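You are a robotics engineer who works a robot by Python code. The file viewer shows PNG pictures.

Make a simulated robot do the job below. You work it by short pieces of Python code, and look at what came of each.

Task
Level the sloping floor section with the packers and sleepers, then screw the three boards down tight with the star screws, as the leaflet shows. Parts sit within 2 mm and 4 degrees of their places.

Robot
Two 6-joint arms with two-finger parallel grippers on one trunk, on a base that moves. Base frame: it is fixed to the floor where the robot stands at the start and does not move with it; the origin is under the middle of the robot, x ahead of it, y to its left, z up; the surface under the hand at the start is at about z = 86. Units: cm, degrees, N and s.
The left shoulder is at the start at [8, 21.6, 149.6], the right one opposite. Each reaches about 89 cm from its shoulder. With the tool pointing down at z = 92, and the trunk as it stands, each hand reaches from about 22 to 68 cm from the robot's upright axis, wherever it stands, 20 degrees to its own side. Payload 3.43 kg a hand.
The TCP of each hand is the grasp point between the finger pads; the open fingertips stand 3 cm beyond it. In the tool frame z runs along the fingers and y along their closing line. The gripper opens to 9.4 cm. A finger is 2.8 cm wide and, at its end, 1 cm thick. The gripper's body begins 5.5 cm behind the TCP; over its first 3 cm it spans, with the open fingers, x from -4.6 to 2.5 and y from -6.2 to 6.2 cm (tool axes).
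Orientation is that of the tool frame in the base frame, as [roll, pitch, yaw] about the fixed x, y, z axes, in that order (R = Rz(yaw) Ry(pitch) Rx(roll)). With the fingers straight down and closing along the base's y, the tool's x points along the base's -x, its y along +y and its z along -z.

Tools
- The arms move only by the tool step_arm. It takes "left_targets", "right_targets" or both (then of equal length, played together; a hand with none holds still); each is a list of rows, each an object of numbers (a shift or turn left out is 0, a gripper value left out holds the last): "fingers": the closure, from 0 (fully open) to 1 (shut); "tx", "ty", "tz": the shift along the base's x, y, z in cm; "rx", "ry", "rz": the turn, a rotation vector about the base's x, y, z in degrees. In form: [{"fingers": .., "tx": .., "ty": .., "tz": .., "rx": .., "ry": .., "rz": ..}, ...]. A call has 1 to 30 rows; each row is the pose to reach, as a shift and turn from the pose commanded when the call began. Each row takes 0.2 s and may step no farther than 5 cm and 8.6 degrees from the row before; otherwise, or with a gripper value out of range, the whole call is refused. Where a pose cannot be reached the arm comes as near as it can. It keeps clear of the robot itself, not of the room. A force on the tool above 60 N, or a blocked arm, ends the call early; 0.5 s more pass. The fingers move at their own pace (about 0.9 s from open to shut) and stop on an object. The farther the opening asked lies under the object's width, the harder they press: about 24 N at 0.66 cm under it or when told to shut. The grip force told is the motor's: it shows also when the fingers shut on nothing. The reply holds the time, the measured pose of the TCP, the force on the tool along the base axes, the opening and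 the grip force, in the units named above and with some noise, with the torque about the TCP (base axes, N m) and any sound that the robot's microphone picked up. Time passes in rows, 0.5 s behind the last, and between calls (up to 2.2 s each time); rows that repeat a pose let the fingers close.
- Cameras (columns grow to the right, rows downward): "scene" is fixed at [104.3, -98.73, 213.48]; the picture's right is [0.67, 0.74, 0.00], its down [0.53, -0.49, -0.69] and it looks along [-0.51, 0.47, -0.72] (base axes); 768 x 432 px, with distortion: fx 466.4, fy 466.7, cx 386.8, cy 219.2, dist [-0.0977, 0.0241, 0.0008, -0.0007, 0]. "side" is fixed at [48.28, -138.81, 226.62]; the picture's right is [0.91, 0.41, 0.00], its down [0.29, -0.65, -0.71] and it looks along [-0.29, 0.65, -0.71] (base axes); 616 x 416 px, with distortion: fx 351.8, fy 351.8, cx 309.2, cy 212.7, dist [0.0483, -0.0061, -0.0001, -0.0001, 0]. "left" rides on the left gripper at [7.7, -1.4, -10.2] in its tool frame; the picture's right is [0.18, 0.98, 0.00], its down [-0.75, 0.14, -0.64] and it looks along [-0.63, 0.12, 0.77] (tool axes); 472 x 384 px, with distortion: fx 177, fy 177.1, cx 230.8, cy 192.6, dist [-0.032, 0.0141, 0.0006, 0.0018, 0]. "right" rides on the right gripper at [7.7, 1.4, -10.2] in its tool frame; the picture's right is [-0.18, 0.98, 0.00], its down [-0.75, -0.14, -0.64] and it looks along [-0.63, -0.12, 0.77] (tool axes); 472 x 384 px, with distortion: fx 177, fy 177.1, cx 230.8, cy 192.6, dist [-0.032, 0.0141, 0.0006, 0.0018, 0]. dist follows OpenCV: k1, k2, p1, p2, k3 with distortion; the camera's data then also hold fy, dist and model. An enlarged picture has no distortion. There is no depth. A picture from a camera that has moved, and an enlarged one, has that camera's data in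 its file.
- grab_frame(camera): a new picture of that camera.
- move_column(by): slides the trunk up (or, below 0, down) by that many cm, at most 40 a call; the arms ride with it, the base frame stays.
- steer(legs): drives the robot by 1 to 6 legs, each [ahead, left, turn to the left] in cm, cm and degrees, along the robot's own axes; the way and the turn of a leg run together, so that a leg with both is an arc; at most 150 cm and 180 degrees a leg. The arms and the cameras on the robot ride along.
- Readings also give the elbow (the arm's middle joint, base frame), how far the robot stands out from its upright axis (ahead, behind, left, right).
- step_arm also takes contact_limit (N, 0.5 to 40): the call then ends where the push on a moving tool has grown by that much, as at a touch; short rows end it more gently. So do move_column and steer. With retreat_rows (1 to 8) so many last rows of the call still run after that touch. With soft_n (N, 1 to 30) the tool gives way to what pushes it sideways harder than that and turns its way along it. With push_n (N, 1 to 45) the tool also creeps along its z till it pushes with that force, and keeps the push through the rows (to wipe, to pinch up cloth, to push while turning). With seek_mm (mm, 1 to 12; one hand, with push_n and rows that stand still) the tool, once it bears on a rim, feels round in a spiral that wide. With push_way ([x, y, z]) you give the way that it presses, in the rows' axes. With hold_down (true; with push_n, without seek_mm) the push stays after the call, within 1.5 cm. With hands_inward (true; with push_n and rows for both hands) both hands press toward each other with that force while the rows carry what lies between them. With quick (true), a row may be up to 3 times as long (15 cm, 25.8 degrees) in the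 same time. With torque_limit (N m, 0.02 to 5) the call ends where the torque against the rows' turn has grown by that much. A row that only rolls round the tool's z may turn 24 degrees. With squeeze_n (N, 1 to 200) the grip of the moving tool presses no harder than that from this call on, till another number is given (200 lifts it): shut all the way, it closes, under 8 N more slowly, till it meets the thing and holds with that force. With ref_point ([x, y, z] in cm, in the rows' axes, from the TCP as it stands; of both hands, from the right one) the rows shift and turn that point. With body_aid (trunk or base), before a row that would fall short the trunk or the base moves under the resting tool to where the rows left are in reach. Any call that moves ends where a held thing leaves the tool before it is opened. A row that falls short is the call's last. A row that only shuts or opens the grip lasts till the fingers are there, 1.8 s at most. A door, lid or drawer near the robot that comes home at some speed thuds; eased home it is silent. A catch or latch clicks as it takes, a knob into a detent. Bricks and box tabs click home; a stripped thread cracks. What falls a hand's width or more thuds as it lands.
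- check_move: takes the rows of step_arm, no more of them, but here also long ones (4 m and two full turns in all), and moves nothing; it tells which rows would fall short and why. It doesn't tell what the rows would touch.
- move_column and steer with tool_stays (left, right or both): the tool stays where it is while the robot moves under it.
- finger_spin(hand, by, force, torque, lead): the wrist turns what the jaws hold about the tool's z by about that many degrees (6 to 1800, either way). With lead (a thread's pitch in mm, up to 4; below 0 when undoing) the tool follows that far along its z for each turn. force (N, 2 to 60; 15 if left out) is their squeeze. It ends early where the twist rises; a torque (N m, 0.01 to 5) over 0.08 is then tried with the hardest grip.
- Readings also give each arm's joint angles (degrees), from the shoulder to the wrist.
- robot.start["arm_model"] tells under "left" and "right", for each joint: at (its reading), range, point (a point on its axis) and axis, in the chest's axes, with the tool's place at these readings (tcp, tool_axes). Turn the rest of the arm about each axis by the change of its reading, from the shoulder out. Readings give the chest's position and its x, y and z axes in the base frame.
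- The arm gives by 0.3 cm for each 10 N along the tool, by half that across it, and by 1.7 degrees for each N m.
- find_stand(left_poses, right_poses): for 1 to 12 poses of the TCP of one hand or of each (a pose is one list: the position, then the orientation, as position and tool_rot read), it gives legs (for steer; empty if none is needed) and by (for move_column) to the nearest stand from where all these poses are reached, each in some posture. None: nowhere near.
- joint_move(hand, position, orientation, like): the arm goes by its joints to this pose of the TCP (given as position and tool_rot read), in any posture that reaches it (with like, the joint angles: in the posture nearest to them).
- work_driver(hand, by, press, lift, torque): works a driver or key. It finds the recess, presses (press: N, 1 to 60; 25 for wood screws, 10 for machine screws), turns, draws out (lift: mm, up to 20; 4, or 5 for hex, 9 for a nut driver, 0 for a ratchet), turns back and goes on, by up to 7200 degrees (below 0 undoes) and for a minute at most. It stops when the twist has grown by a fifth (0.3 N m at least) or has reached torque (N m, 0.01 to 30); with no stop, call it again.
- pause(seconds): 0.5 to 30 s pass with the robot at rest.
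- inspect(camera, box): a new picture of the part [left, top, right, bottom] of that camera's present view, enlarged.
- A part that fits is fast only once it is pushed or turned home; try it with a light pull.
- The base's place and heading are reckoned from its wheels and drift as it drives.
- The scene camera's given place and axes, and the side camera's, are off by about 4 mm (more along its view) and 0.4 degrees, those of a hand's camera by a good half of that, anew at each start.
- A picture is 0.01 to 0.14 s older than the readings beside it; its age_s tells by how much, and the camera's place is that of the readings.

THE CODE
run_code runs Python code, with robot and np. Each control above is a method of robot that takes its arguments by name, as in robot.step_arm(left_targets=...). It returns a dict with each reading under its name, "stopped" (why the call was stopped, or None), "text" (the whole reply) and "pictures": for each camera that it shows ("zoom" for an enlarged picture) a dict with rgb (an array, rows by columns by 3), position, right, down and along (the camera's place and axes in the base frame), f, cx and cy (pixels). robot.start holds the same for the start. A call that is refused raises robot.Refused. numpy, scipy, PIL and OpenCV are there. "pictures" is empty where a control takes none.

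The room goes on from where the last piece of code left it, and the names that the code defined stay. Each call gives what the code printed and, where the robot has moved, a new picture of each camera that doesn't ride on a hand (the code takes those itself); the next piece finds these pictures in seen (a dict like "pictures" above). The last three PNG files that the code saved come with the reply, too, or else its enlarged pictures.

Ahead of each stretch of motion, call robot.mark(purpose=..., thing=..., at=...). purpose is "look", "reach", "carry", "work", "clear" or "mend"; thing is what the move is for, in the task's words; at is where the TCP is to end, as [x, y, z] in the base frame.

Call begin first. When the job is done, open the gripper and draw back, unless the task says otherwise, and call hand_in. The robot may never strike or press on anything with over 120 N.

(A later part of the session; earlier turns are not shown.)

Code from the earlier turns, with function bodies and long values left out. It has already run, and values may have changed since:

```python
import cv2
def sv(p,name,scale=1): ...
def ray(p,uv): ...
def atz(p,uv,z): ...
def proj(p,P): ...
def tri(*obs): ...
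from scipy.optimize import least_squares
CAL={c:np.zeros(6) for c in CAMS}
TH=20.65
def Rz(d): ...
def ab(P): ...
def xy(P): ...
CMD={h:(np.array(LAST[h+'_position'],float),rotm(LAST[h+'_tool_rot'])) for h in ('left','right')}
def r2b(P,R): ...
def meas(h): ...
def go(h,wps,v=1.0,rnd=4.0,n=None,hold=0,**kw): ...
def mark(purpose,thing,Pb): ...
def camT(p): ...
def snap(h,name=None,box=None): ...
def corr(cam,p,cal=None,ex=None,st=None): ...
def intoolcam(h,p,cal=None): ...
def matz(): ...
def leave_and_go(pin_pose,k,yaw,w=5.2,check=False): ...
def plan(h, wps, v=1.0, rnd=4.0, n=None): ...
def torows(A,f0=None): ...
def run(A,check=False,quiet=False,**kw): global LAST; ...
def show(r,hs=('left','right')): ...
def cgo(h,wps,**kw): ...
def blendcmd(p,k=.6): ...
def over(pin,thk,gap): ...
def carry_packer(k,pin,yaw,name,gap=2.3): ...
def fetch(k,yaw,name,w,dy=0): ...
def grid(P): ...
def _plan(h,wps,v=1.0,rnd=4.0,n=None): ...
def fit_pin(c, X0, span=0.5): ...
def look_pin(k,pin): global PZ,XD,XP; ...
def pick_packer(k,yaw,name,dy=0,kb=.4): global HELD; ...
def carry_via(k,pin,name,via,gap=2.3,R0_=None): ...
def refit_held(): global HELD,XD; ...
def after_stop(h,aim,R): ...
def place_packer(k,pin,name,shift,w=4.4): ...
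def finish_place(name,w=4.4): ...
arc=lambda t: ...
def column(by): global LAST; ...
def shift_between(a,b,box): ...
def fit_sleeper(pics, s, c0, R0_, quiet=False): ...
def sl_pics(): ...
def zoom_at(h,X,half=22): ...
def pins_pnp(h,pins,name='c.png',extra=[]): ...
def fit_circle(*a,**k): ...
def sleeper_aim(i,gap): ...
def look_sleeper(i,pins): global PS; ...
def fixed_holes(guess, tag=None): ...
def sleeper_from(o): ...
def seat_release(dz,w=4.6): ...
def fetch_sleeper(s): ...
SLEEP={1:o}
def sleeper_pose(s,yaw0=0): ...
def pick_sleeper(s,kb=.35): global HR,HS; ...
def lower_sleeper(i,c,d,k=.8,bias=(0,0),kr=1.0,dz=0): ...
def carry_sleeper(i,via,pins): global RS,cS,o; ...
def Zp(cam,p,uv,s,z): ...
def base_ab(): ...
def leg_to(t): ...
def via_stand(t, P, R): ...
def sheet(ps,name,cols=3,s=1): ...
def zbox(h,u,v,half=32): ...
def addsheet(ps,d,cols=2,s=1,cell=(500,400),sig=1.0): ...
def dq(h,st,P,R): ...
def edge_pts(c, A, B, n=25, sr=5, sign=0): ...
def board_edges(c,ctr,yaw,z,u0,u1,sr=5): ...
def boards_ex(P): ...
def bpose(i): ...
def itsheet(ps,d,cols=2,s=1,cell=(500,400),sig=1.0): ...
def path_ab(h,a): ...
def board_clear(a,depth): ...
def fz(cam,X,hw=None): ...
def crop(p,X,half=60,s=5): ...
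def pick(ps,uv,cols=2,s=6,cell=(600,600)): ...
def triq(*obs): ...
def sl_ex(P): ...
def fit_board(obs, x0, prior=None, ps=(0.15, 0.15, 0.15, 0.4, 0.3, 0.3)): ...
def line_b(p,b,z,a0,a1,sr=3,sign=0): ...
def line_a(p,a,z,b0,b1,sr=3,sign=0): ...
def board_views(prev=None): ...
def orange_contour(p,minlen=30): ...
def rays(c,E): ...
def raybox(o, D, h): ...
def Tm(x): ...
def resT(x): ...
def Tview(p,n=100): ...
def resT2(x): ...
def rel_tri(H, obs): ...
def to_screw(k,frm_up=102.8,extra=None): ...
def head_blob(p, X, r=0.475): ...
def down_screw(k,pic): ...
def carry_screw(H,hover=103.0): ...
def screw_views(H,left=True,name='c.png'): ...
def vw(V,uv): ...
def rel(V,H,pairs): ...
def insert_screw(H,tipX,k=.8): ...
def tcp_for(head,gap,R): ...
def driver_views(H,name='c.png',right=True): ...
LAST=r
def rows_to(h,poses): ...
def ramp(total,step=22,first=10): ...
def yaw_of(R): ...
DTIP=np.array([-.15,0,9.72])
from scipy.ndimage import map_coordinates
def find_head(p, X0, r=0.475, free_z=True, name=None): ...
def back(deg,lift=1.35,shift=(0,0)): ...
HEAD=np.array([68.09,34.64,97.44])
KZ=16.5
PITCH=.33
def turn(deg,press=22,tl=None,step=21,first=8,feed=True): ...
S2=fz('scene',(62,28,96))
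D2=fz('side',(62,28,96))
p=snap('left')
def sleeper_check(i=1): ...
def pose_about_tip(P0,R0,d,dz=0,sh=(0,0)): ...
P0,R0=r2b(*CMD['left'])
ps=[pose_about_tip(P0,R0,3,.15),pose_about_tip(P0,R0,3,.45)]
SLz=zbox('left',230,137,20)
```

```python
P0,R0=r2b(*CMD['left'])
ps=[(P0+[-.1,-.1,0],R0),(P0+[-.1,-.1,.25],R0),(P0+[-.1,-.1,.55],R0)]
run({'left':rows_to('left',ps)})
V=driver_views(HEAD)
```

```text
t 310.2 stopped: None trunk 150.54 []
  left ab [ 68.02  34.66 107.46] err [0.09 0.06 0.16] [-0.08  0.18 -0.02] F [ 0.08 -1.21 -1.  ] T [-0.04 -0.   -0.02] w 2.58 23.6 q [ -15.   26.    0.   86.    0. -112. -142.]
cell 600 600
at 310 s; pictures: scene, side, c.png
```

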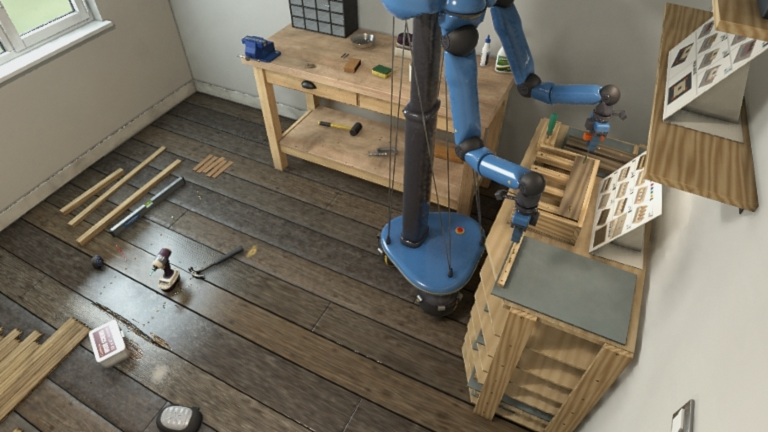

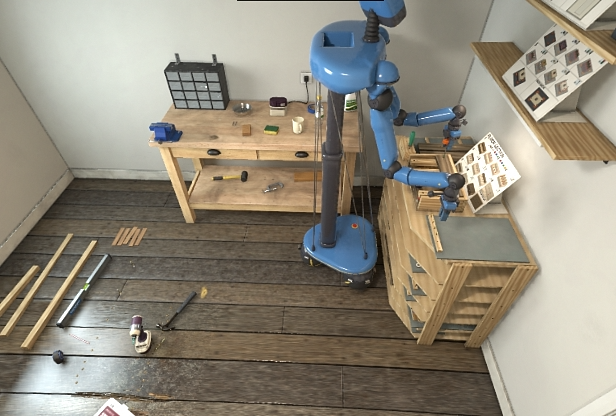

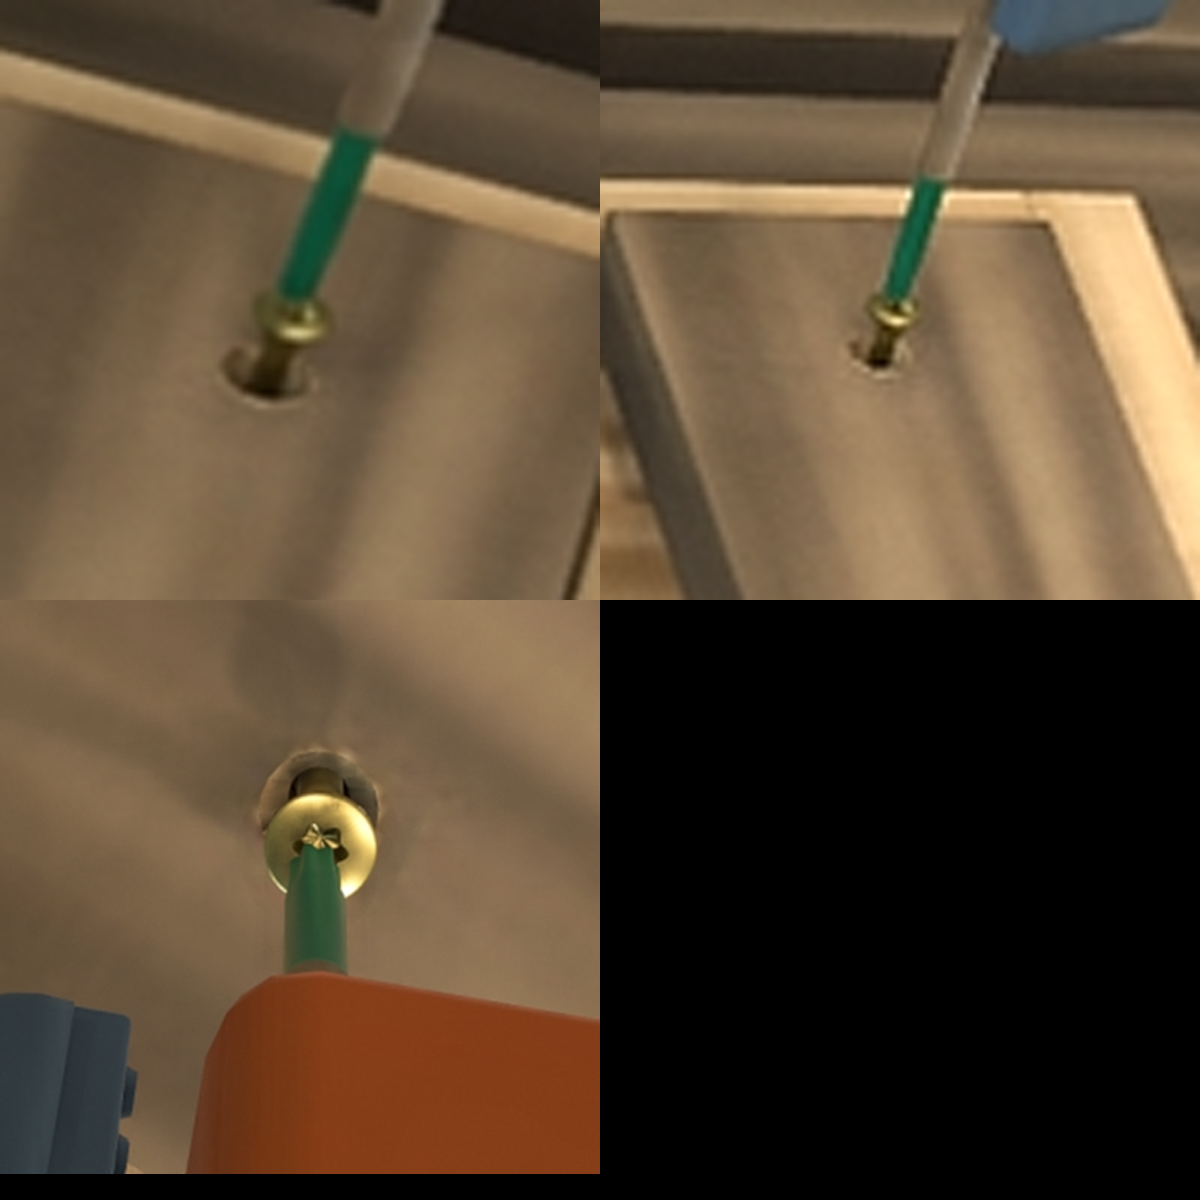

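```python
def collar(p):
    # upper end of the green bit in a fixed-camera crop
    f=p['rgb'].astype(np.float32); g=np.clip(((f[...,1]-f[...,0])/(f[...,1]+f[...,0]+5)+.08)/.6,0,1)
    m=(g>.5).astype(np.uint8); n,lab,st,ce=cv2.connectedComponentsWithStats(m)
    if n<2: return None
    j=1+st[1:,4].argmax()
    if st[j,4]<25: return None
    yy,xx=np.nonzero(lab==j); C=np.array([xx.mean(),yy.mean()]); c=corr(p['cam'],p); X=atz(c,C,98.5); d=proj(c,X+[0,0,1])[0]-proj(c,X)[0]; L=np.linalg.norm(d); d/=L; nn=np.array([-d[1],d[0]])
    top=((np.c_[xx,yy]-C)@d).max(); w=np.arange(-7,7.01,.25); ss=np.arange(top-L*1.0,top+4,.25)
    Q=C+ss[:,None,None]*d+w[None,:,None]*nn; G=map_coordinates(g,[Q[...,1],Q[...,0]],order=1); G=np.clip(G-.15,0,None)
    body=ss<top-2.5; lat=(G[body]*w).sum()/G[body].sum(); pr=G.sum(1); lvl=np.median(pr[body]); s=ss[0]+.25*np.clip(pr/lvl,0,1.0)[:].sum() if False else ss[body][-1]+.25*np.clip(pr[~body]/lvl,0,1).sum()
    return C+s*d+lat*nn
def bit_px(p):
    f=p['rgb'].astype(np.float32); g=(f[...,1]-f[...,0])/(f[...,1]+f[...,0]+5); m=cv2.GaussianBlur(g,(0,0),.7)>.03
    rows=np.arange(195,225); u=np.mean([np.nonzero(m[v,200:300])[0].mean()+200 for v in rows])
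    org=(f[...,0]>f[...,1]*1.7); v=np.nonzero(org[200:,int(u)+10])[0][0]+200
    return u,v
def look(X):
    o={}
    for cam in ('scene','side'):
        q=crop(fz(cam,np.array(X)+[0,0,1.2]),np.array(X)+[0,0,1.2],50); o[cam]=(q,collar(q))
    o['hand']=zbox('left',230,137,20); P,R=r2b(*meas('left')); o['R']=R
    o['head']=find_head(o['hand'],X); o['bit']=bit_px(o['hand']); return o
def dshow(o,name='c.png'):
    ims=[]
    for cam in ('scene','side'):
        q,uv=o[cam]; im=cv2.resize(q['rgb'],None,fx=4,fy=4,interpolation=cv2.INTER_CUBIC)
        if uv is not None: cv2.drawMarker(im,tuple(int(round(v*4+1.5)) for v in uv),(255,0,0),cv2.MARKER_CROSS,10,1)
        ims.append(dict(rgb=im))
    im=cv2.resize(o['hand']['rgb'][70:270,145:345],None,fx=2,fy=2,interpolation=cv2.INTER_CUBIC)
    cv2.drawMarker(im,tuple(int(round(v)) for v in (o['head'][2]-[145,70])*2+.5),(255,0,0),cv2.MARKER_CROSS,10,1); ims.append(dict(rgb=im)); sheet(ims,name,3,1)
tipX=rel(V,HEAD,[((294,318),(294,297)),((892,314),(896,296)),((321,845),(315,863))])
o0=look(HEAD); print(o0['head'],o0['bit'],o0['scene'][1],o0['side'][1])
# the green sleeve's length: collar above the tip
X,e=tri(*[(corr(c_,o0[c_][0]),o0[c_][1]) for c_ in ('scene','side')]); print('collar',ab(X),e)
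def roll_back(deg,sh=(0,0),dz=0):
    P0,R0=r2b(*CMD['left']); dy=ramp(deg,23.5,10)
    return run({'left':rows_to('left',[pose_about_tip(P0,R0,d,dz*d/deg,np.array(sh)*d/deg) for d in dy])})
roll_back(300,(.06,.07))
o1=look(HEAD); print(o1['head'],o1['bit'],o1['scene'][1],o1['side'][1]); dshow(o1,'a.png')
V=driver_views(HEAD)
```

```text
scene hole seen at [68.08 34.74]; side hole seen at [68.04 34.67]; left hole seen at [67.95 34.47]; 
tip-hole [-0.06  0.02  0.29] res [ 0.5 -0.2 -0.5  0.5  0.   0. ]
(array([67.91, 34.46, 97.44]), np.float64(0.46815080975590545), array([248.51, 166.44]), 44, np.float32(37.8)) (np.float64(246.65), np.int64(250)) [55.17 32.79] [52.67 37.18]
collar [ 67.98  34.62 100.17] [0.0, 0.0]
t 313.6 stopped: None trunk 150.54 []
  left ab [ 68.08  34.79 107.55] err [0.1  0.27 0.25] [-0.36  0.02 -0.12] F [ 0.06 -0.13 -0.7 ] T [ 0.01 -0.01  0.  ] w 2.58 24.0 q [ -15.   26.    0.   86.    0. -112.  158.]
(array([67.85, 34.65, 97.44]), np.float64(0.46687076515983167), array([255.48, 162.06]), 42, np.float32(36.2)) (np.float64(245.4), np.int64(249)) [57.37 30.21] [53.7  34.92]
cell 400 400
cell 600 600
at 314 s; pictures: scene, side, a.png, c.png
```

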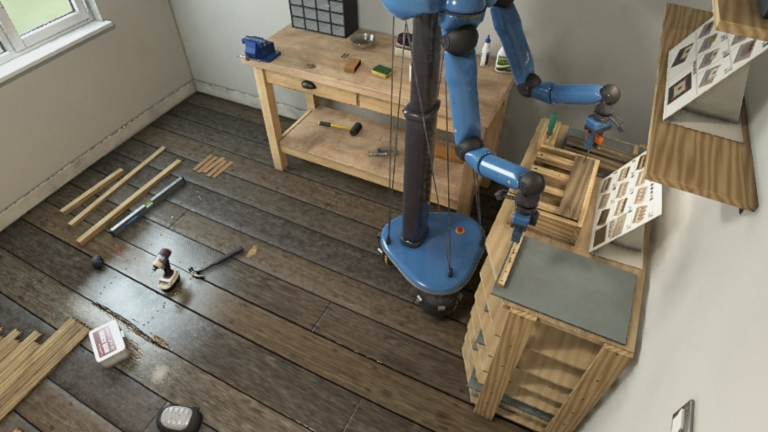

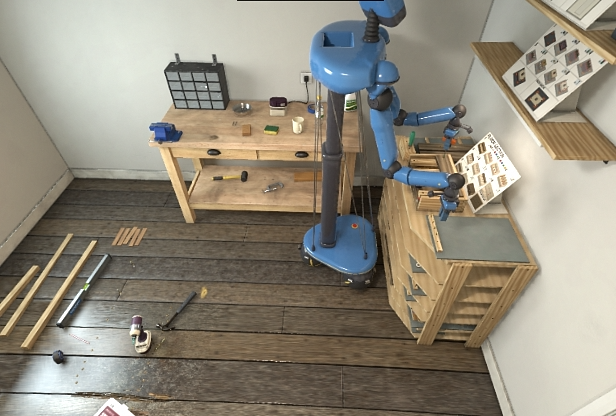

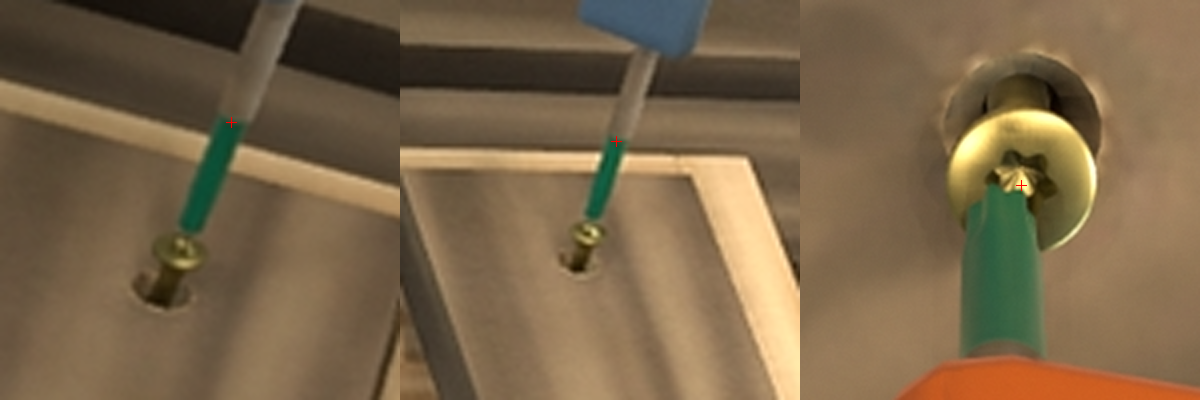

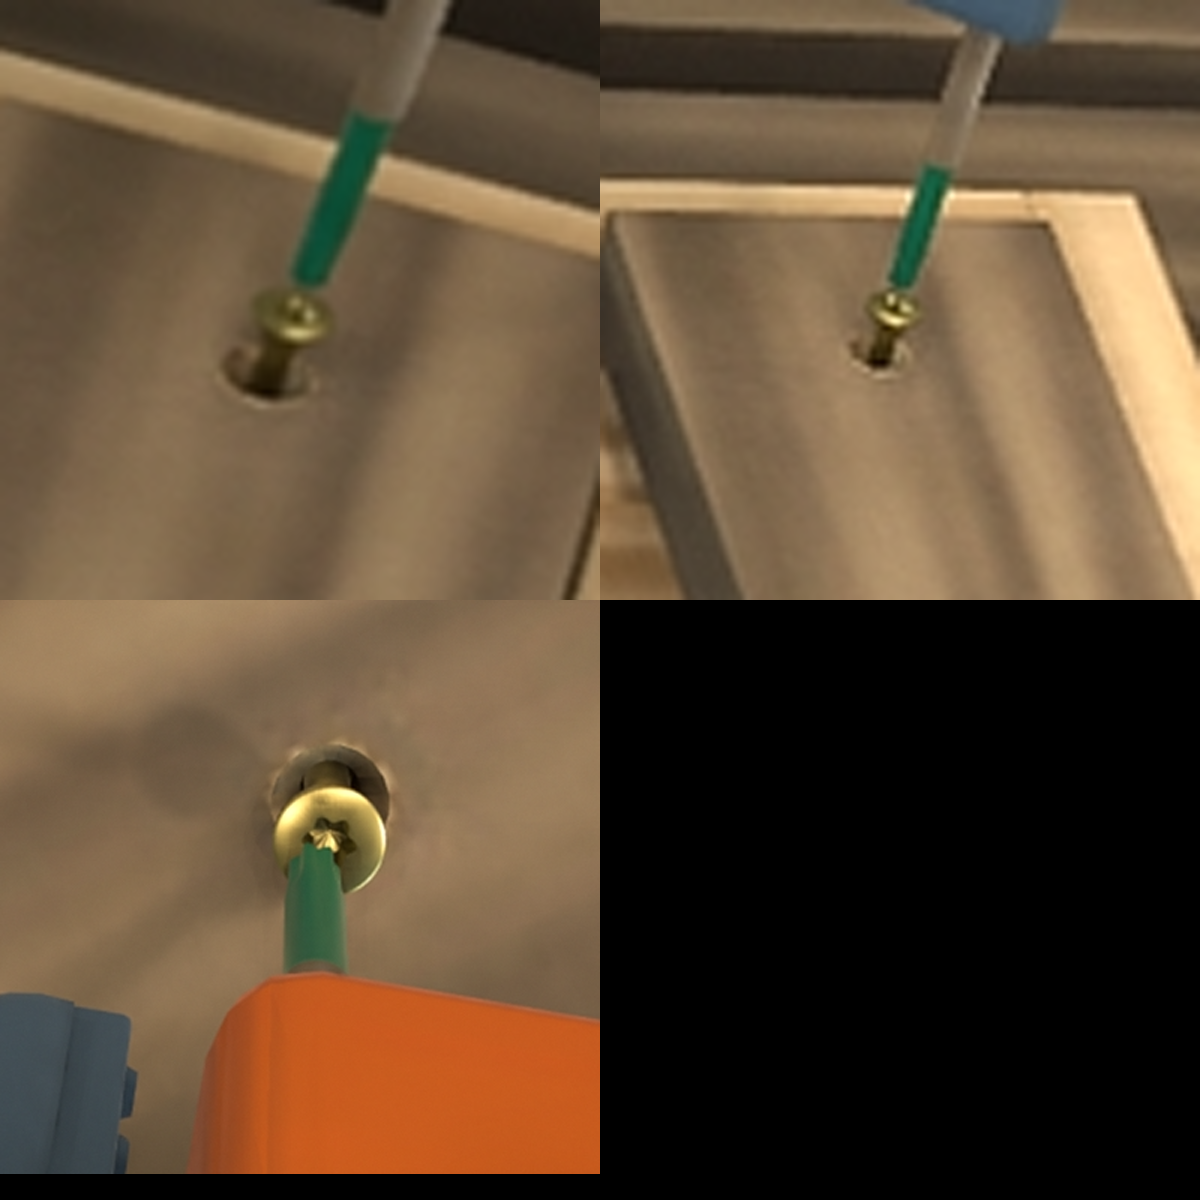

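```python
SLV=2.5; DEP=.25
def offset(o,HEAD,sxy=.06):
    # tip minus head, from the sleeve in the fixed cameras and the head in the hand camera
    p=o['hand']; ct=intoolcam('left',p,CAL['left']) ; R=o['R']
    ref=np.array([o['bit'][0]+.3,o['bit'][1]-65.0]); oo,dd=ray(ct,ref); Hs=oo+dd*(DTIP[2]-DEP-oo[2])/dd[2]; tipT=Hs+[0,0,DEP]
    fx=[(corr(c_,o[c_][0]),o[c_][1]) for c_ in ('scene','side') if o[c_][1] is not None]
    def res(x):
        T,H=x[:3],x[3:]
        e=[(proj(c,xy(T-R[:,2]*SLV))[0]-uv)/.3 for c,uv in fx]
        return np.concatenate(e+[(proj(ct,tipT+(H-T)@R)[0]-o['head'][2])/.7,(H-HEAD)/[sxy,sxy,.03]])
    s=least_squares(res,np.r_[HEAD+[0,0,.2],HEAD],loss='soft_l1',f_scale=2); d=s.x[:3]-s.x[3:]
    print('tip-head',d,'head',s.x[3:],'cams',len(fx),'res',np.abs(s.fun).max().round(1),'r',round(o['head'][1],3),o['head'][3],'tip in tool',tipT); return d,s.x[3:]
HEAD=np.array([68.06,34.64,97.42])
d0,_=offset(o0,HEAD); d,H_=offset(o1,HEAD)
def engage(d,k=.9,extra=.3):
    P0,R0=r2b(*CMD['left']); aim=P0-np.r_[k*d[:2],0]; g=d[2]
    Pm=r2b(*meas('left'))[0]; lag=np.clip(Pm[2]-P0[2],-.2,.2)
    ps=[(aim-[0,0,g*.3],R0),(aim-[0,0,g*.8],R0),(aim-[0,0,g+DEP],R0),(aim-[0,0,g+DEP+extra],R0)]
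    return run({'left':rows_to('left',ps)})
engage(d)
o=look(HEAD); d,H_=offset(o,HEAD); dshow(o)
```

```text
tip-head [-0.05 -0.01  0.23] head [68.02 34.64 97.42] cams 2 res 0.7 r 0.468 44 tip in tool [-0.23  0.04  9.72]
tip-head [0.04 0.12 0.4 ] head [68.02 34.63 97.42] cams 2 res 0.7 r 0.467 42 tip in tool [-0.22  0.03  9.72]
t 314.6 stopped: None trunk 150.45 []
  left ab [ 68.15  34.51 106.87] err [0.2  0.1  0.52] [-0.32 -0.26 -0.22] F [-0.33 -0.3   6.2 ] T [-0.01  0.    0.  ] w 2.58 23.9 q [ -15.   26.    0.   86.    0. -111.  158.]
tip-head [ 0.01  0.   -0.29] head [68.04 34.64 97.42] cams 2 res 0.3 r 0.469 43 tip in tool [-0.22  0.02  9.72]
cell 400 400
at 315 s; pictures: scene, side, c.png
```

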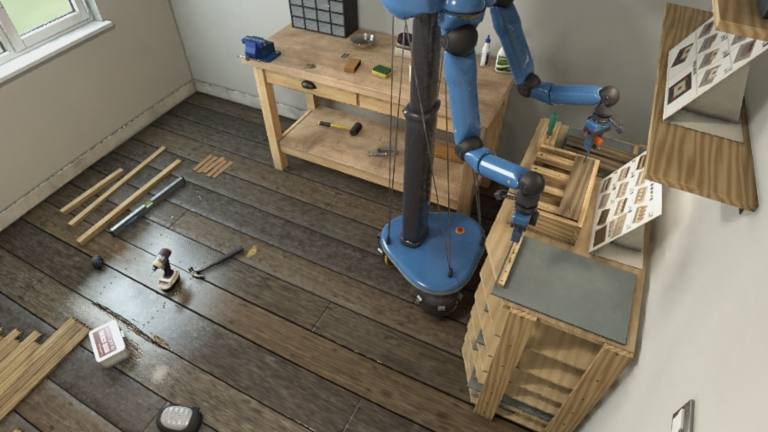

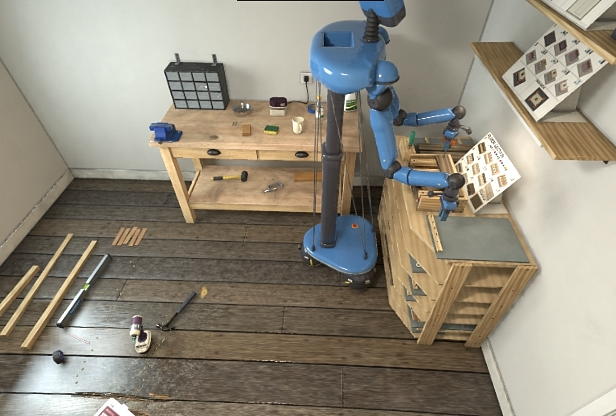

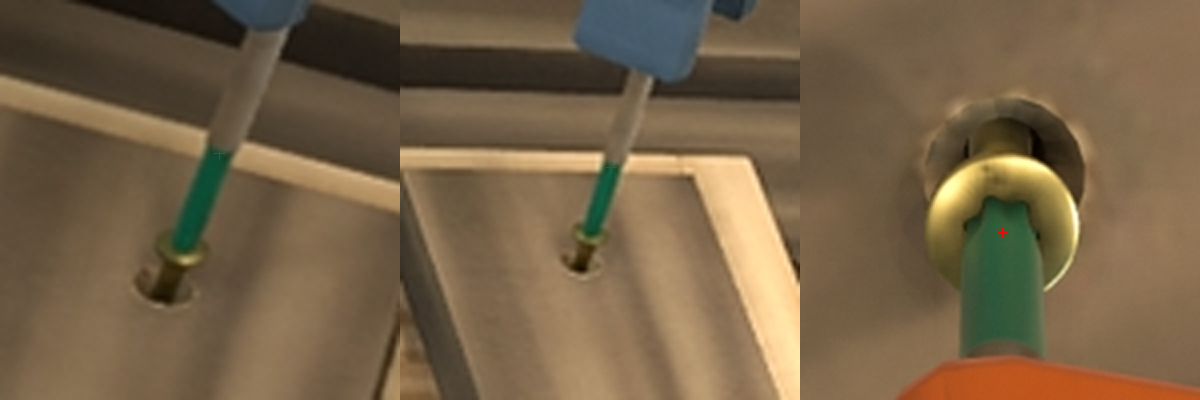

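```python
DTIP=np.array([-.19,.02,9.68])
def release(rev=3.0):
    P0,R0=r2b(*CMD['left']); up=(LAST['left_ft_force'][2]+.6-2.0)/KZ
    ps=[pose_about_tip(P0,R0,rev*.8,up*.45),pose_about_tip(P0,R0,rev,up)]
    run({'left':rows_to('left',ps)})
def draw_out(gap=.35):
    P0,R0=r2b(*CMD['left']); T=np.array(LAST['left_ft_torque'])@Rz(TH); F=np.array([-T[1],T[0]])/.097
    sh=np.clip(F*.06,-.2,.2); up=max(LAST['left_ft_force'][2]+.6,0)/KZ; d=-np.clip(T[2],-.1,.1)*-10 if abs(T[2])>.05 else 0
    print('side load',F,'shift',sh,'untwist',d)
    ps=[pose_about_tip(P0,R0,d,up*.7,sh),pose_about_tip(P0,R0,d,up+.3,sh),pose_about_tip(P0,R0,d,up+DEP+gap,sh)]
    run({'left':rows_to('left',ps)}); return sh,d
def tipz(o):
    X,e=tri(*[(corr(c_,o[c_][0]),o[c_][1]) for c_ in ('scene','side')]); return ab(X)-[0,0,SLV]
START=r2b(*CMD['left']); F_start=LAST['left_ft_force'][2]
turn(303,20,.6)
release()
HEAD=HEAD-[0,0,.28]; o=look(HEAD); t=tipz(o); print('tip',t); HEAD[2]=t[2]+DEP+.02; d,H_=offset(o,HEAD)
sh,dd=draw_out()
o=look(HEAD); d,H_=offset(o,HEAD); dshow(o)
```

```text
t 318.6 stopped: None trunk 150.47 []
  left ab [ 68.08  34.56 106.73] err [ 0.13 -0.04  1.46] [ 0.19 -0.78  0.78] F [-0.49  2.11 21.2 ] T [ 0.15 -0.02  0.23] w 2.59 24.0 q [ -15.   26.    0.   85.   -0. -110. -144.]
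turned 302.0 twist 0.23 push 21.2
t 319.4 stopped: None trunk 150.37 []
  left ab [ 68.26  34.51 106.72] err [ 0.32 -0.1   0.25] [ 0.34 -0.29 -0.32] F [ 2.26  1.18 -0.9 ] T [ 0.09 -0.13 -0.01] w 2.58 24.0 q [ -15.   26.    0.   86.   -0. -111. -142.]
tip [68.06 34.57 96.91]
tip-head [ 0.05  0.01 -0.32] head [68.03 34.63 97.18] cams 2 res 0.8 r 0.467 44 tip in tool [-0.23 -0.    9.68]
side load [1.34 0.93] shift [0.08 0.06] untwist 0
t 320.3 stopped: None trunk 150.49 []
  left ab [ 68.02  34.51 107.26] err [-0.01 -0.14  0.19] [ 0.13 -0.05 -0.22] F [ 0.52  0.23 -1.2 ] T [-0.01 -0.01  0.01] w 2.58 24.4 q [ -15.   26.    0.   86.   -0. -112. -142.]
tip-head [-0.05 -0.04  0.34] head [68.02 34.62 97.18] cams 2 res 0.7 r 0.464 44 tip in tool [-0.23  0.    9.68]
cell 400 400
at 320 s; pictures: scene, side, c.png
```

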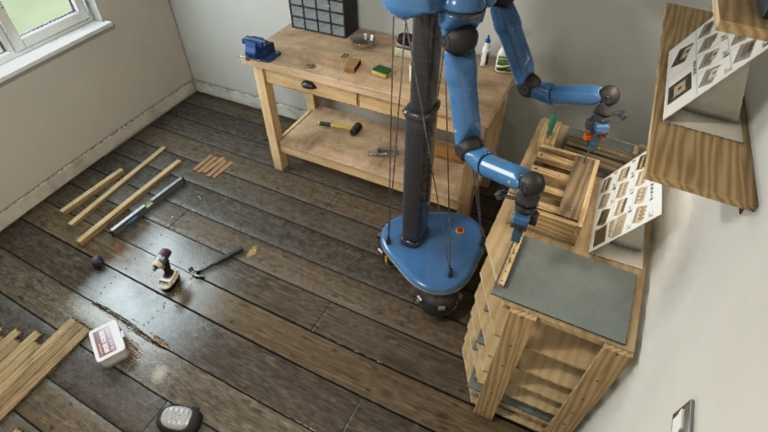

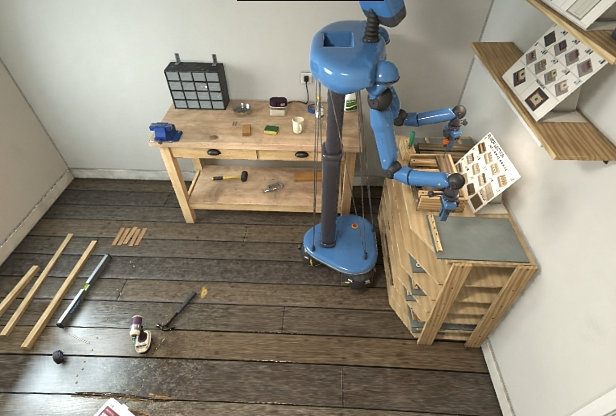

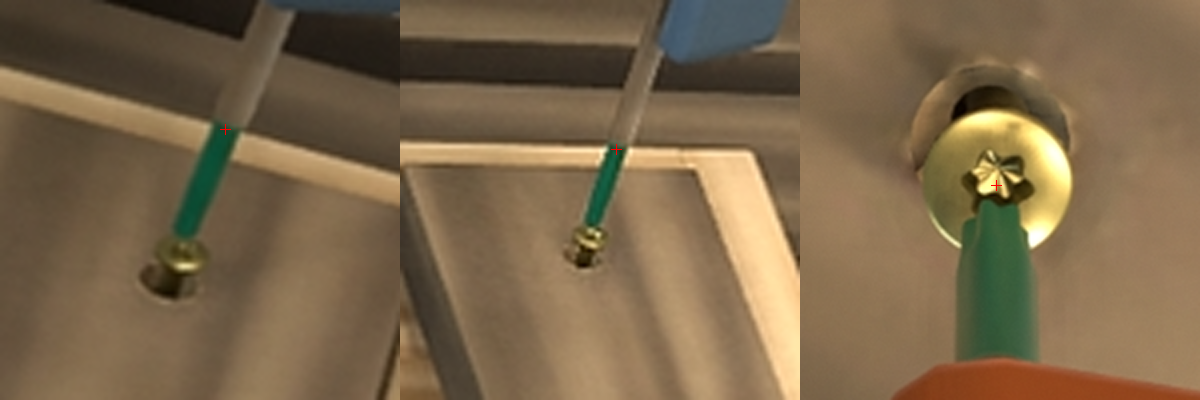

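```python
def rewind(deg=300):
    P0,R0=r2b(*CMD['left']); sh=(START[0]+START[1]@DTIP-(P0+R0@DTIP))[:2]; roll_back(deg,sh)
def seat_bit():
    global HEAD,START
    o=look(HEAD); d,H_=offset(o,HEAD); HEAD[:2]=H_[:2]
    if not(np.abs(d[:2]).max()<.35 and .05<d[2]<1.2): dshow(o); raise RuntimeError('aim looks wrong')
    engage(d); o=look(HEAD); d,H_=offset(o,HEAD); dshow(o)
    if not(d[2]<-.15 and np.abs(d[:2]).max()<.1): raise RuntimeError('bit not in')
    START=r2b(*CMD['left'])
def finish_stroke(done,rev=3.0):
    global HEAD
    release(rev); HEAD=HEAD-[0,0,PITCH*(done-3)/360]
    sh,dd=draw_out(); o=look(HEAD); d,H_=offset(o,HEAD); dshow(o)
    if d[2]<.08 or o['head'][2][1]>o['bit'][1]-72: raise RuntimeError('bit not out')
    return dd
rewind(); seat_bit()
done=turn(303,20,.6); assert not LAST['stopped']
finish_stroke(done); print(HEAD)
```

```text
t 323.7 stopped: None trunk 150.49 []
  left ab [ 68.11  34.54 107.33] err [0.16 0.13 0.26] [-0.1   0.2   0.18] F [ 0.74 -0.6  -0.8 ] T [0.01 0.01 0.03] w 2.58 24.2 q [ -15.   26.    0.   86.    0. -112.  158.]
tip-head [-0.13  0.13  0.33] head [68.02 34.63 97.18] cams 2 res 0.7 r 0.469 48 tip in tool [-0.23 -0.01  9.68]
t 324.7 stopped: None trunk 150.5 []
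  left ab [ 68.18  34.31 106.69] err [0.12 0.02 0.5 ] [-0.    0.   -0.12] F [0.33 0.3  3.2 ] T [ 0.02 -0.05  0.02] w 2.58 23.6 q [ -15.   26.    0.   85.    0. -111.  158.]
tip-head [ 0.07 -0.03 -0.29] head [67.99 34.61 97.18] cams 2 res 0.6 r 0.47 43 tip in tool [-0.23 -0.01  9.68]
cell 400 400
t 328.6 stopped: None trunk 150.44 []
  left ab [ 68.12  34.44 106.4 ] err [ 0.05 -0.03  1.47] [0.09 0.03 0.68] F [-2.19  1.57 22.7 ] T [0.04 0.23 0.3 ] w 2.59 23.8 q [ -15.   26.    0.   84.    0. -110. -144.]
turned 302.4 twist 0.3 push 22.7
t 330.0 stopped: None trunk 150.35 []
  left ab [ 68.2   34.66 106.45] err [0.14 0.18 0.23] [-0.09 -0.04 -0.32] F [ 0.6  -0.12 -1.2 ] T [-0.09  0.   -0.02] w 2.59 24.0 q [ -15.   26.    0.   85.    0. -110. -142.]
side load [-0.   -0.88] shift [-0.   -0.05] untwist 0
t 330.9 stopped: None trunk 150.35 []
  left ab [ 68.06  34.44 107.01] err [-0.01  0.01  0.19] [ 0.04 -0.09 -0.32] F [-0.43  0.27 -0.3 ] T [-0.02 -0.03  0.01] w 2.58 23.9 q [ -15.   26.    0.   86.   -0. -112. -142.]
tip-head [-0.15 -0.13  0.43] head [68.08 34.62 96.9 ] cams 2 res 1.1 r 0.466 46 tip in tool [-0.31 -0.01  9.68]
cell 400 400
[68.02 34.63 96.9 ]
at 331 s; pictures: scene, side, c.png
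```

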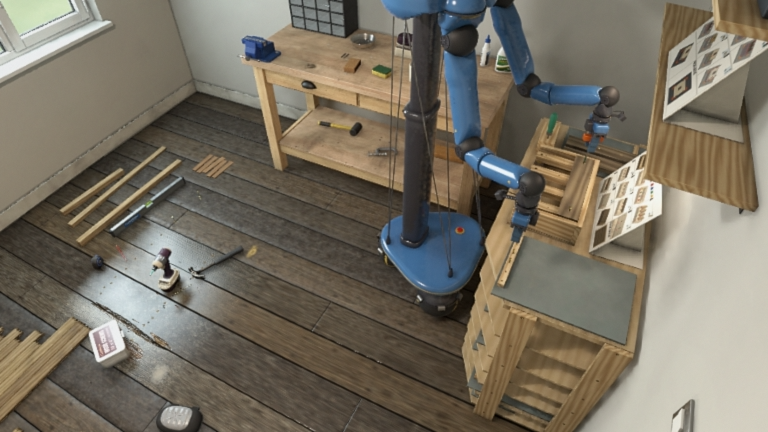

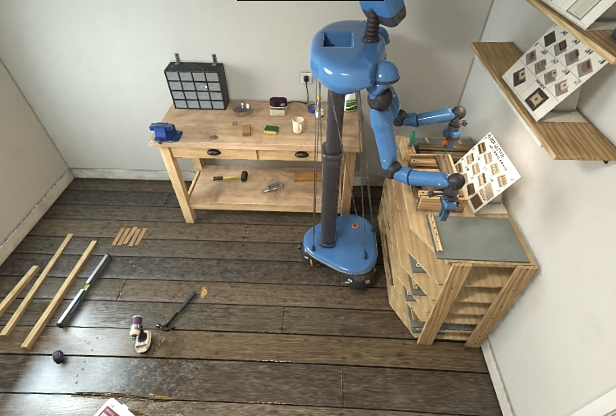

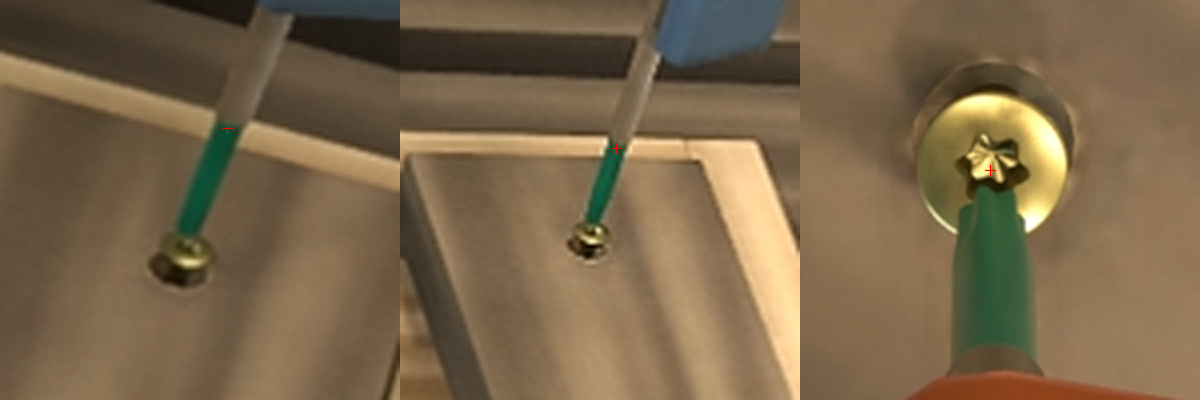

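```python
def bit_px(p):
    f=p['rgb'].astype(np.float32); g=cv2.GaussianBlur((f[...,1]-f[...,0])/(f[...,1]+f[...,0]+5),(0,0),.7); m=(g>.07).astype(np.uint8)
    m[:, :190]=0; m[:,310:]=0; n,lab,st,ce=cv2.connectedComponentsWithStats(m); j=1+st[1:,4].argmax(); m=lab==j; top=st[j,1]
    u=np.mean([np.nonzero(m[v])[0].mean() for v in range(top+30,top+50)])
    return u,float(top)
print([bit_px(q['hand']) for q in (o0,o1,o)])
REF=None
def offset(o,HEAD,sxy=.06,hover=True):
    global REF,DTIP
    p=o['hand']; ct=intoolcam('left',p,CAL['left']) ; R=o['R']
    if hover: REF=np.array([o['bit'][0]+.3,o['bit'][1]+TOPK])
    oo,dd=ray(ct,REF); Hs=oo+dd*(DTIP[2]-DEP-oo[2])/dd[2]; tipT=Hs+[0,0,DEP]
    fx=[(corr(c_,o[c_][0]),o[c_][1]) for c_ in ('scene','side') if o[c_][1] is not None]
    def res(x):
        T,H=x[:3],x[3:]
        e=[(proj(c,xy(T-R[:,2]*SLV))[0]-uv)/.3 for c,uv in fx]
        return np.concatenate(e+[(proj(ct,tipT+(H-T)@R)[0]-o['head'][2])/.7,(H-HEAD)/[sxy,sxy,.03]])
    s=least_squares(res,np.r_[HEAD+[0,0,.2],HEAD],loss='soft_l1',f_scale=2); d=s.x[:3]-s.x[3:]
    o['tipT']=tipT
    print('tip-head',d,'head',s.x[3:],'cams',len(fx),'res',np.abs(s.fun).max().round(1),'r',round(o['head'][1],3),o['head'][3],'tip in tool',tipT); return d,s.x[3:]
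TOPK=249.5-65-np.mean([bit_px(q['hand'])[1] for q in (o0,o1)]); print(TOPK)
oo_=look(HEAD); print(oo_['bit']); offset(oo_,HEAD)
```

```text
[(np.float64(247.2), 163.0), (np.float64(245.2), 162.0), (np.float64(244.425), 170.0)]
22.0
(np.float64(242.6), 163.0)
tip-head [-0.08 -0.1   0.4 ] head [68.02 34.62 96.9 ] cams 2 res 0.1 r 0.466 46 tip in tool [-0.22 -0.01  9.68]
at 331 s; pictures: 819_zoom.png, 820_zoom.png, 821_zoom.png
```

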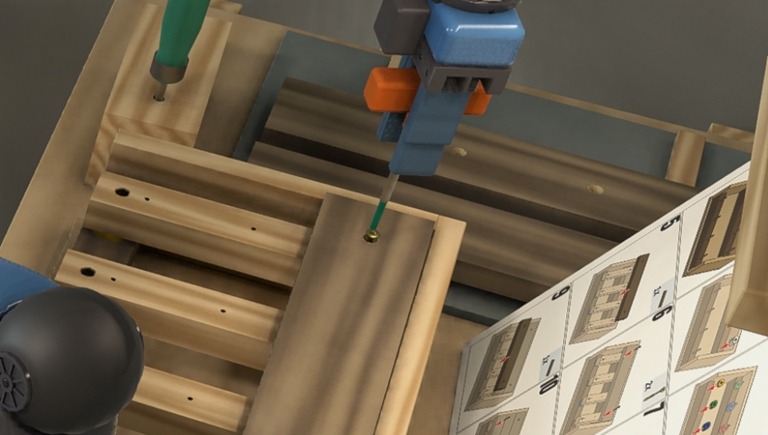

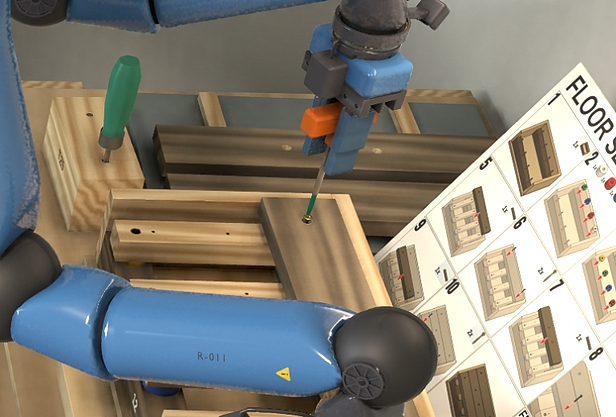

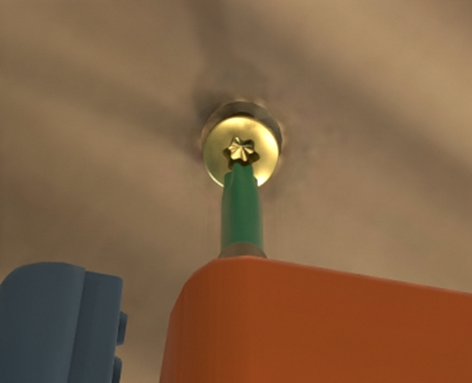

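```python
def seat_bit():
    global HEAD,START
    o=look(HEAD); d,H_=offset(o,HEAD); HEAD[:2]=H_[:2]
    if not(np.abs(d[:2]).max()<.4 and .05<d[2]<1.2): dshow(o); raise RuntimeError('aim looks wrong')
    engage(d); o=look(HEAD); d,H_=offset(o,HEAD,hover=False); dshow(o)
    if not(d[2]<-.15 and np.abs(d[:2]).max()<.12): raise RuntimeError('bit not in')
    START=r2b(*CMD['left'])
def finish_stroke(done,rev=3.0):
    global HEAD
    release(rev); HEAD=HEAD-[0,0,PITCH*(done-3)/360]
    sh,dd=draw_out(); o=look(HEAD); d,H_=offset(o,HEAD); dshow(o)
    if d[2]<.08 or abs(H_[2]-HEAD[2])>.1: raise RuntimeError('bit not out')
    return dd
rewind(); seat_bit()
done=turn(303,20,.6,step=18)
o=look(HEAD-[0,0,.28]); dshow(o); print(tipz(o))
```

```text
t 334.3 stopped: None trunk 150.35 []
  left ab [ 68.25  34.45 106.97] err [0.19 0.16 0.15] [-0.02  0.14 -0.12] F [-0.19  0.92  0.1 ] T [ 0.    0.   -0.01] w 2.58 23.7 q [ -15.   26.    0.   86.    0. -112.  158.]
tip-head [ 0.05 -0.01  0.4 ] head [68.04 34.61 96.9 ] cams 2 res 0.4 r 0.472 45 tip in tool [-0.24 -0.03  9.68]
t 335.4 stopped: None trunk 150.41 []
  left ab [ 68.04  34.36 106.48] err [0.02 0.06 0.6 ] [ 0.08 -0.06 -0.32] F [-0.56 -0.64  5.4 ] T [ 0.06  0.08 -0.02] w 2.58 23.8 q [ -15.   26.    0.   85.    0. -110.  158.]
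tip-head [ 0.02  0.01 -0.24] head [68.03 34.6  96.9 ] cams 2 res 0.4 r 0.473 43 tip in tool [-0.24 -0.03  9.68]
cell 400 400
t 340.5 stopped: None trunk 150.36 []
  left ab [ 68.15  34.52 106.11] err [0.12 0.03 1.36] [-0.09 -0.03  0.68] F [-1.6   0.28 22.5 ] T [0.06 0.27 0.33] w 2.59 24.3 q [ -15.   26.    0.   84.    0. -109. -144.]
turned 302.2 twist 0.33 push 22.5
cell 400 400
[68.05 34.56 96.43]
at 340 s; pictures: scene, side, c.png
```

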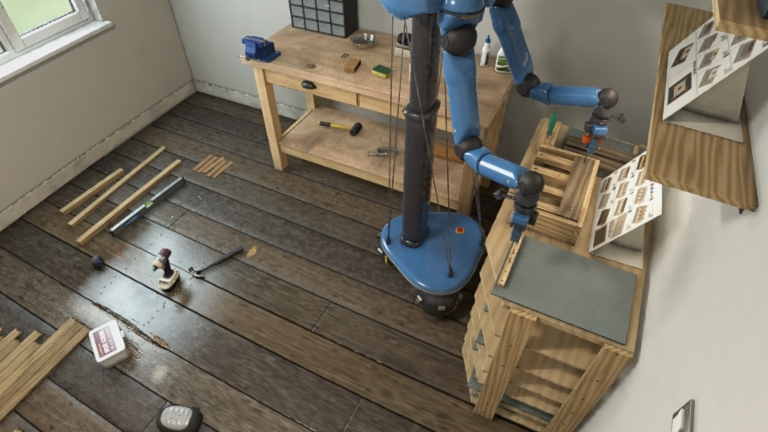

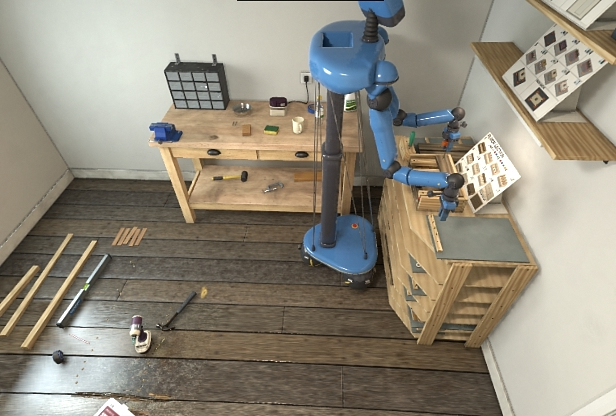

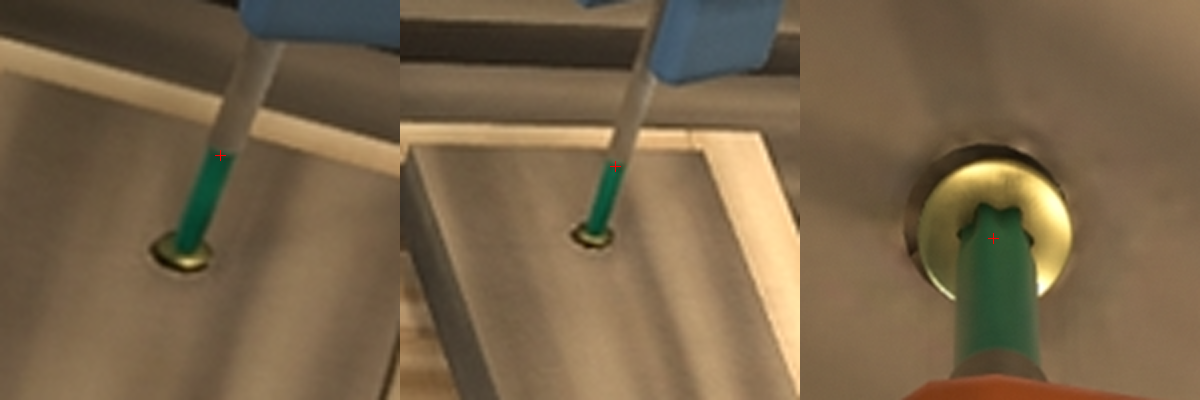

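```python
HEAD[2]+=.03
finish_stroke(done)
rewind(240); seat_bit()
done=turn(200,22,.62,step=8,first=5)
o=look(HEAD-[0,0,.1]); dshow(o); print(tipz(o))
```

```text
t 341.3 stopped: None trunk 150.49 []
  left ab [ 68.17  34.74 106.4 ] err [0.15 0.25 0.37] [-0.2  -0.3   0.08] F [ 1.18 -1.41 -0.3 ] T [-0.13 -0.09  0.01] w 2.59 23.9 q [ -15.   25.    0.   85.    0. -110. -142.]
side load [ 0.93 -1.34] shift [ 0.06 -0.08] untwist 0
t 342.1 stopped: None trunk 150.51 []
  left ab [ 68.25  34.61 106.85] err [0.17 0.2  0.2 ] [-0.07 -0.35  0.08] F [ 1.08 -0.83 -0.6 ] T [0.02 0.02 0.  ] w 2.59 24.3 q [ -15.   26.    0.   86.    0. -111. -142.]
tip-head [ 0.1  -0.09  0.53] head [68.02 34.62 96.66] cams 2 res 0.8 r 0.47 46 tip in tool [-0.25  0.04  9.68]
cell 400 400
t 345.1 stopped: None trunk 150.51 []
  left ab [ 67.95  34.45 106.82] err [0.1  0.24 0.17] [-0.27  0.23  0.08] F [-0.1   0.57  0.9 ] T [-0.01 -0.03 -0.02] w 2.59 24.2 q [ -15.   26.    0.   86.    0. -111.   98.]
tip-head [-0.01  0.03  0.52] head [68.03 34.61 96.66] cams 2 res 0.4 r 0.467 35 tip in tool [-0.26  0.01  9.68]
t 346.1 stopped: None trunk 150.48 []
  left ab [ 67.93  34.34 106.16] err [0.07 0.16 0.58] [ 0.1  -0.01 -0.12] F [1.74 2.34 4.9 ] T [ 0.1  -0.07  0.  ] w 2.59 24.4 q [ -15.   25.    0.   85.    0. -110.   98.]
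tip-head [ 0.01 -0.   -0.25] head [68.04 34.59 96.66] cams 2 res 1.0 r 0.474 35 tip in tool [-0.26  0.01  9.68]
cell 400 400
t 352.7 stopped: None trunk 150.36 []
  left ab [ 67.92  34.73 105.83] err [-0.01  0.18  1.44] [ 0.04 -0.58  0.68] F [-0.76  0.82 24.6 ] T [0.04 0.06 0.37] w 2.59 24.5 q [ -15.   25.    0.   84.    0. -109. -101.]
turned 199.7 twist 0.37 push 24.6
cell 400 400
[68.03 34.45 96.34]
at 353 s; pictures: scene, side, c.png
```

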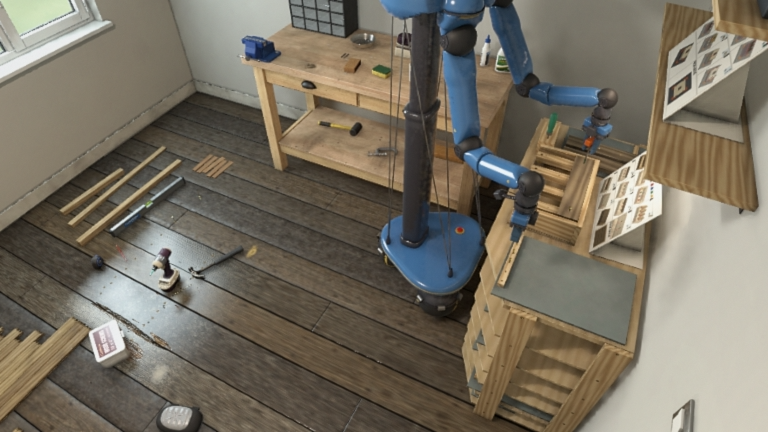

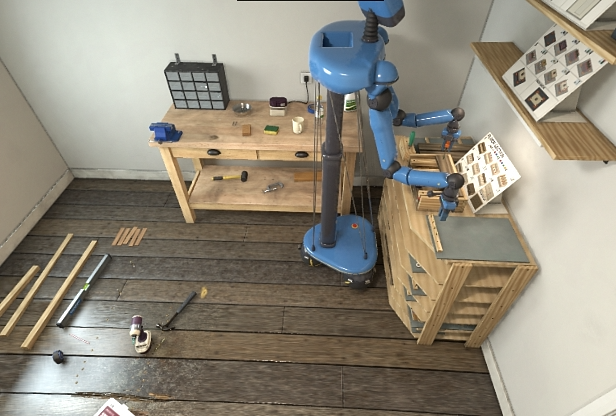

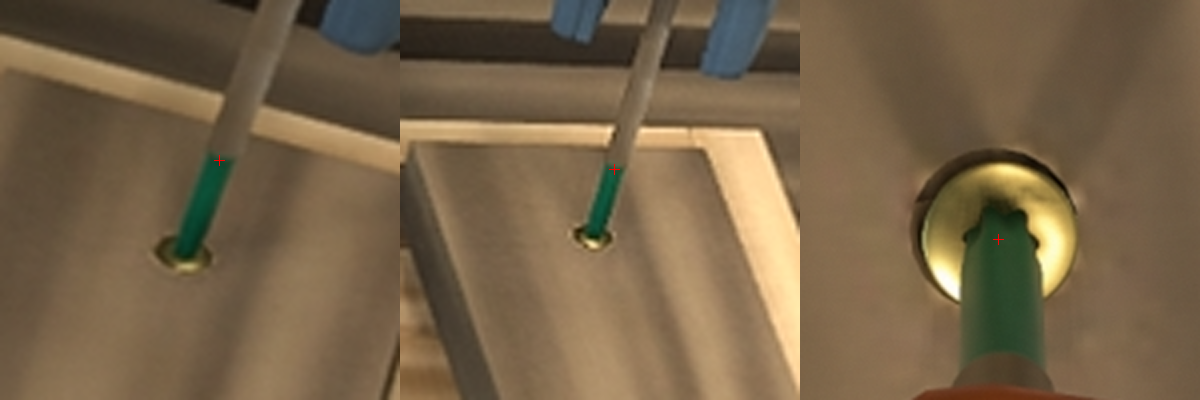

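```python
HEAD[2]-=PITCH*197/360
done=turn(64,24,.28,step=6,first=4)
o=look(HEAD-[0,0,.05]); dshow(o); print(tipz(o))
```

```text
t 355.4 stopped: None trunk 150.36 []
  left ab [ 68.09  34.51 105.86] err [0.04 0.12 1.45] [-0.2  -0.4   0.68] F [-2.05  1.09 23.2 ] T [0.07 0.15 0.42] w 2.63 24.4 q [ -15.   25.    0.   84.    0. -109. -165.]
turned 63.8 twist 0.42 push 23.2
cell 400 400
[68.04 34.5  96.26]
at 355 s; pictures: scene, side, c.png
```

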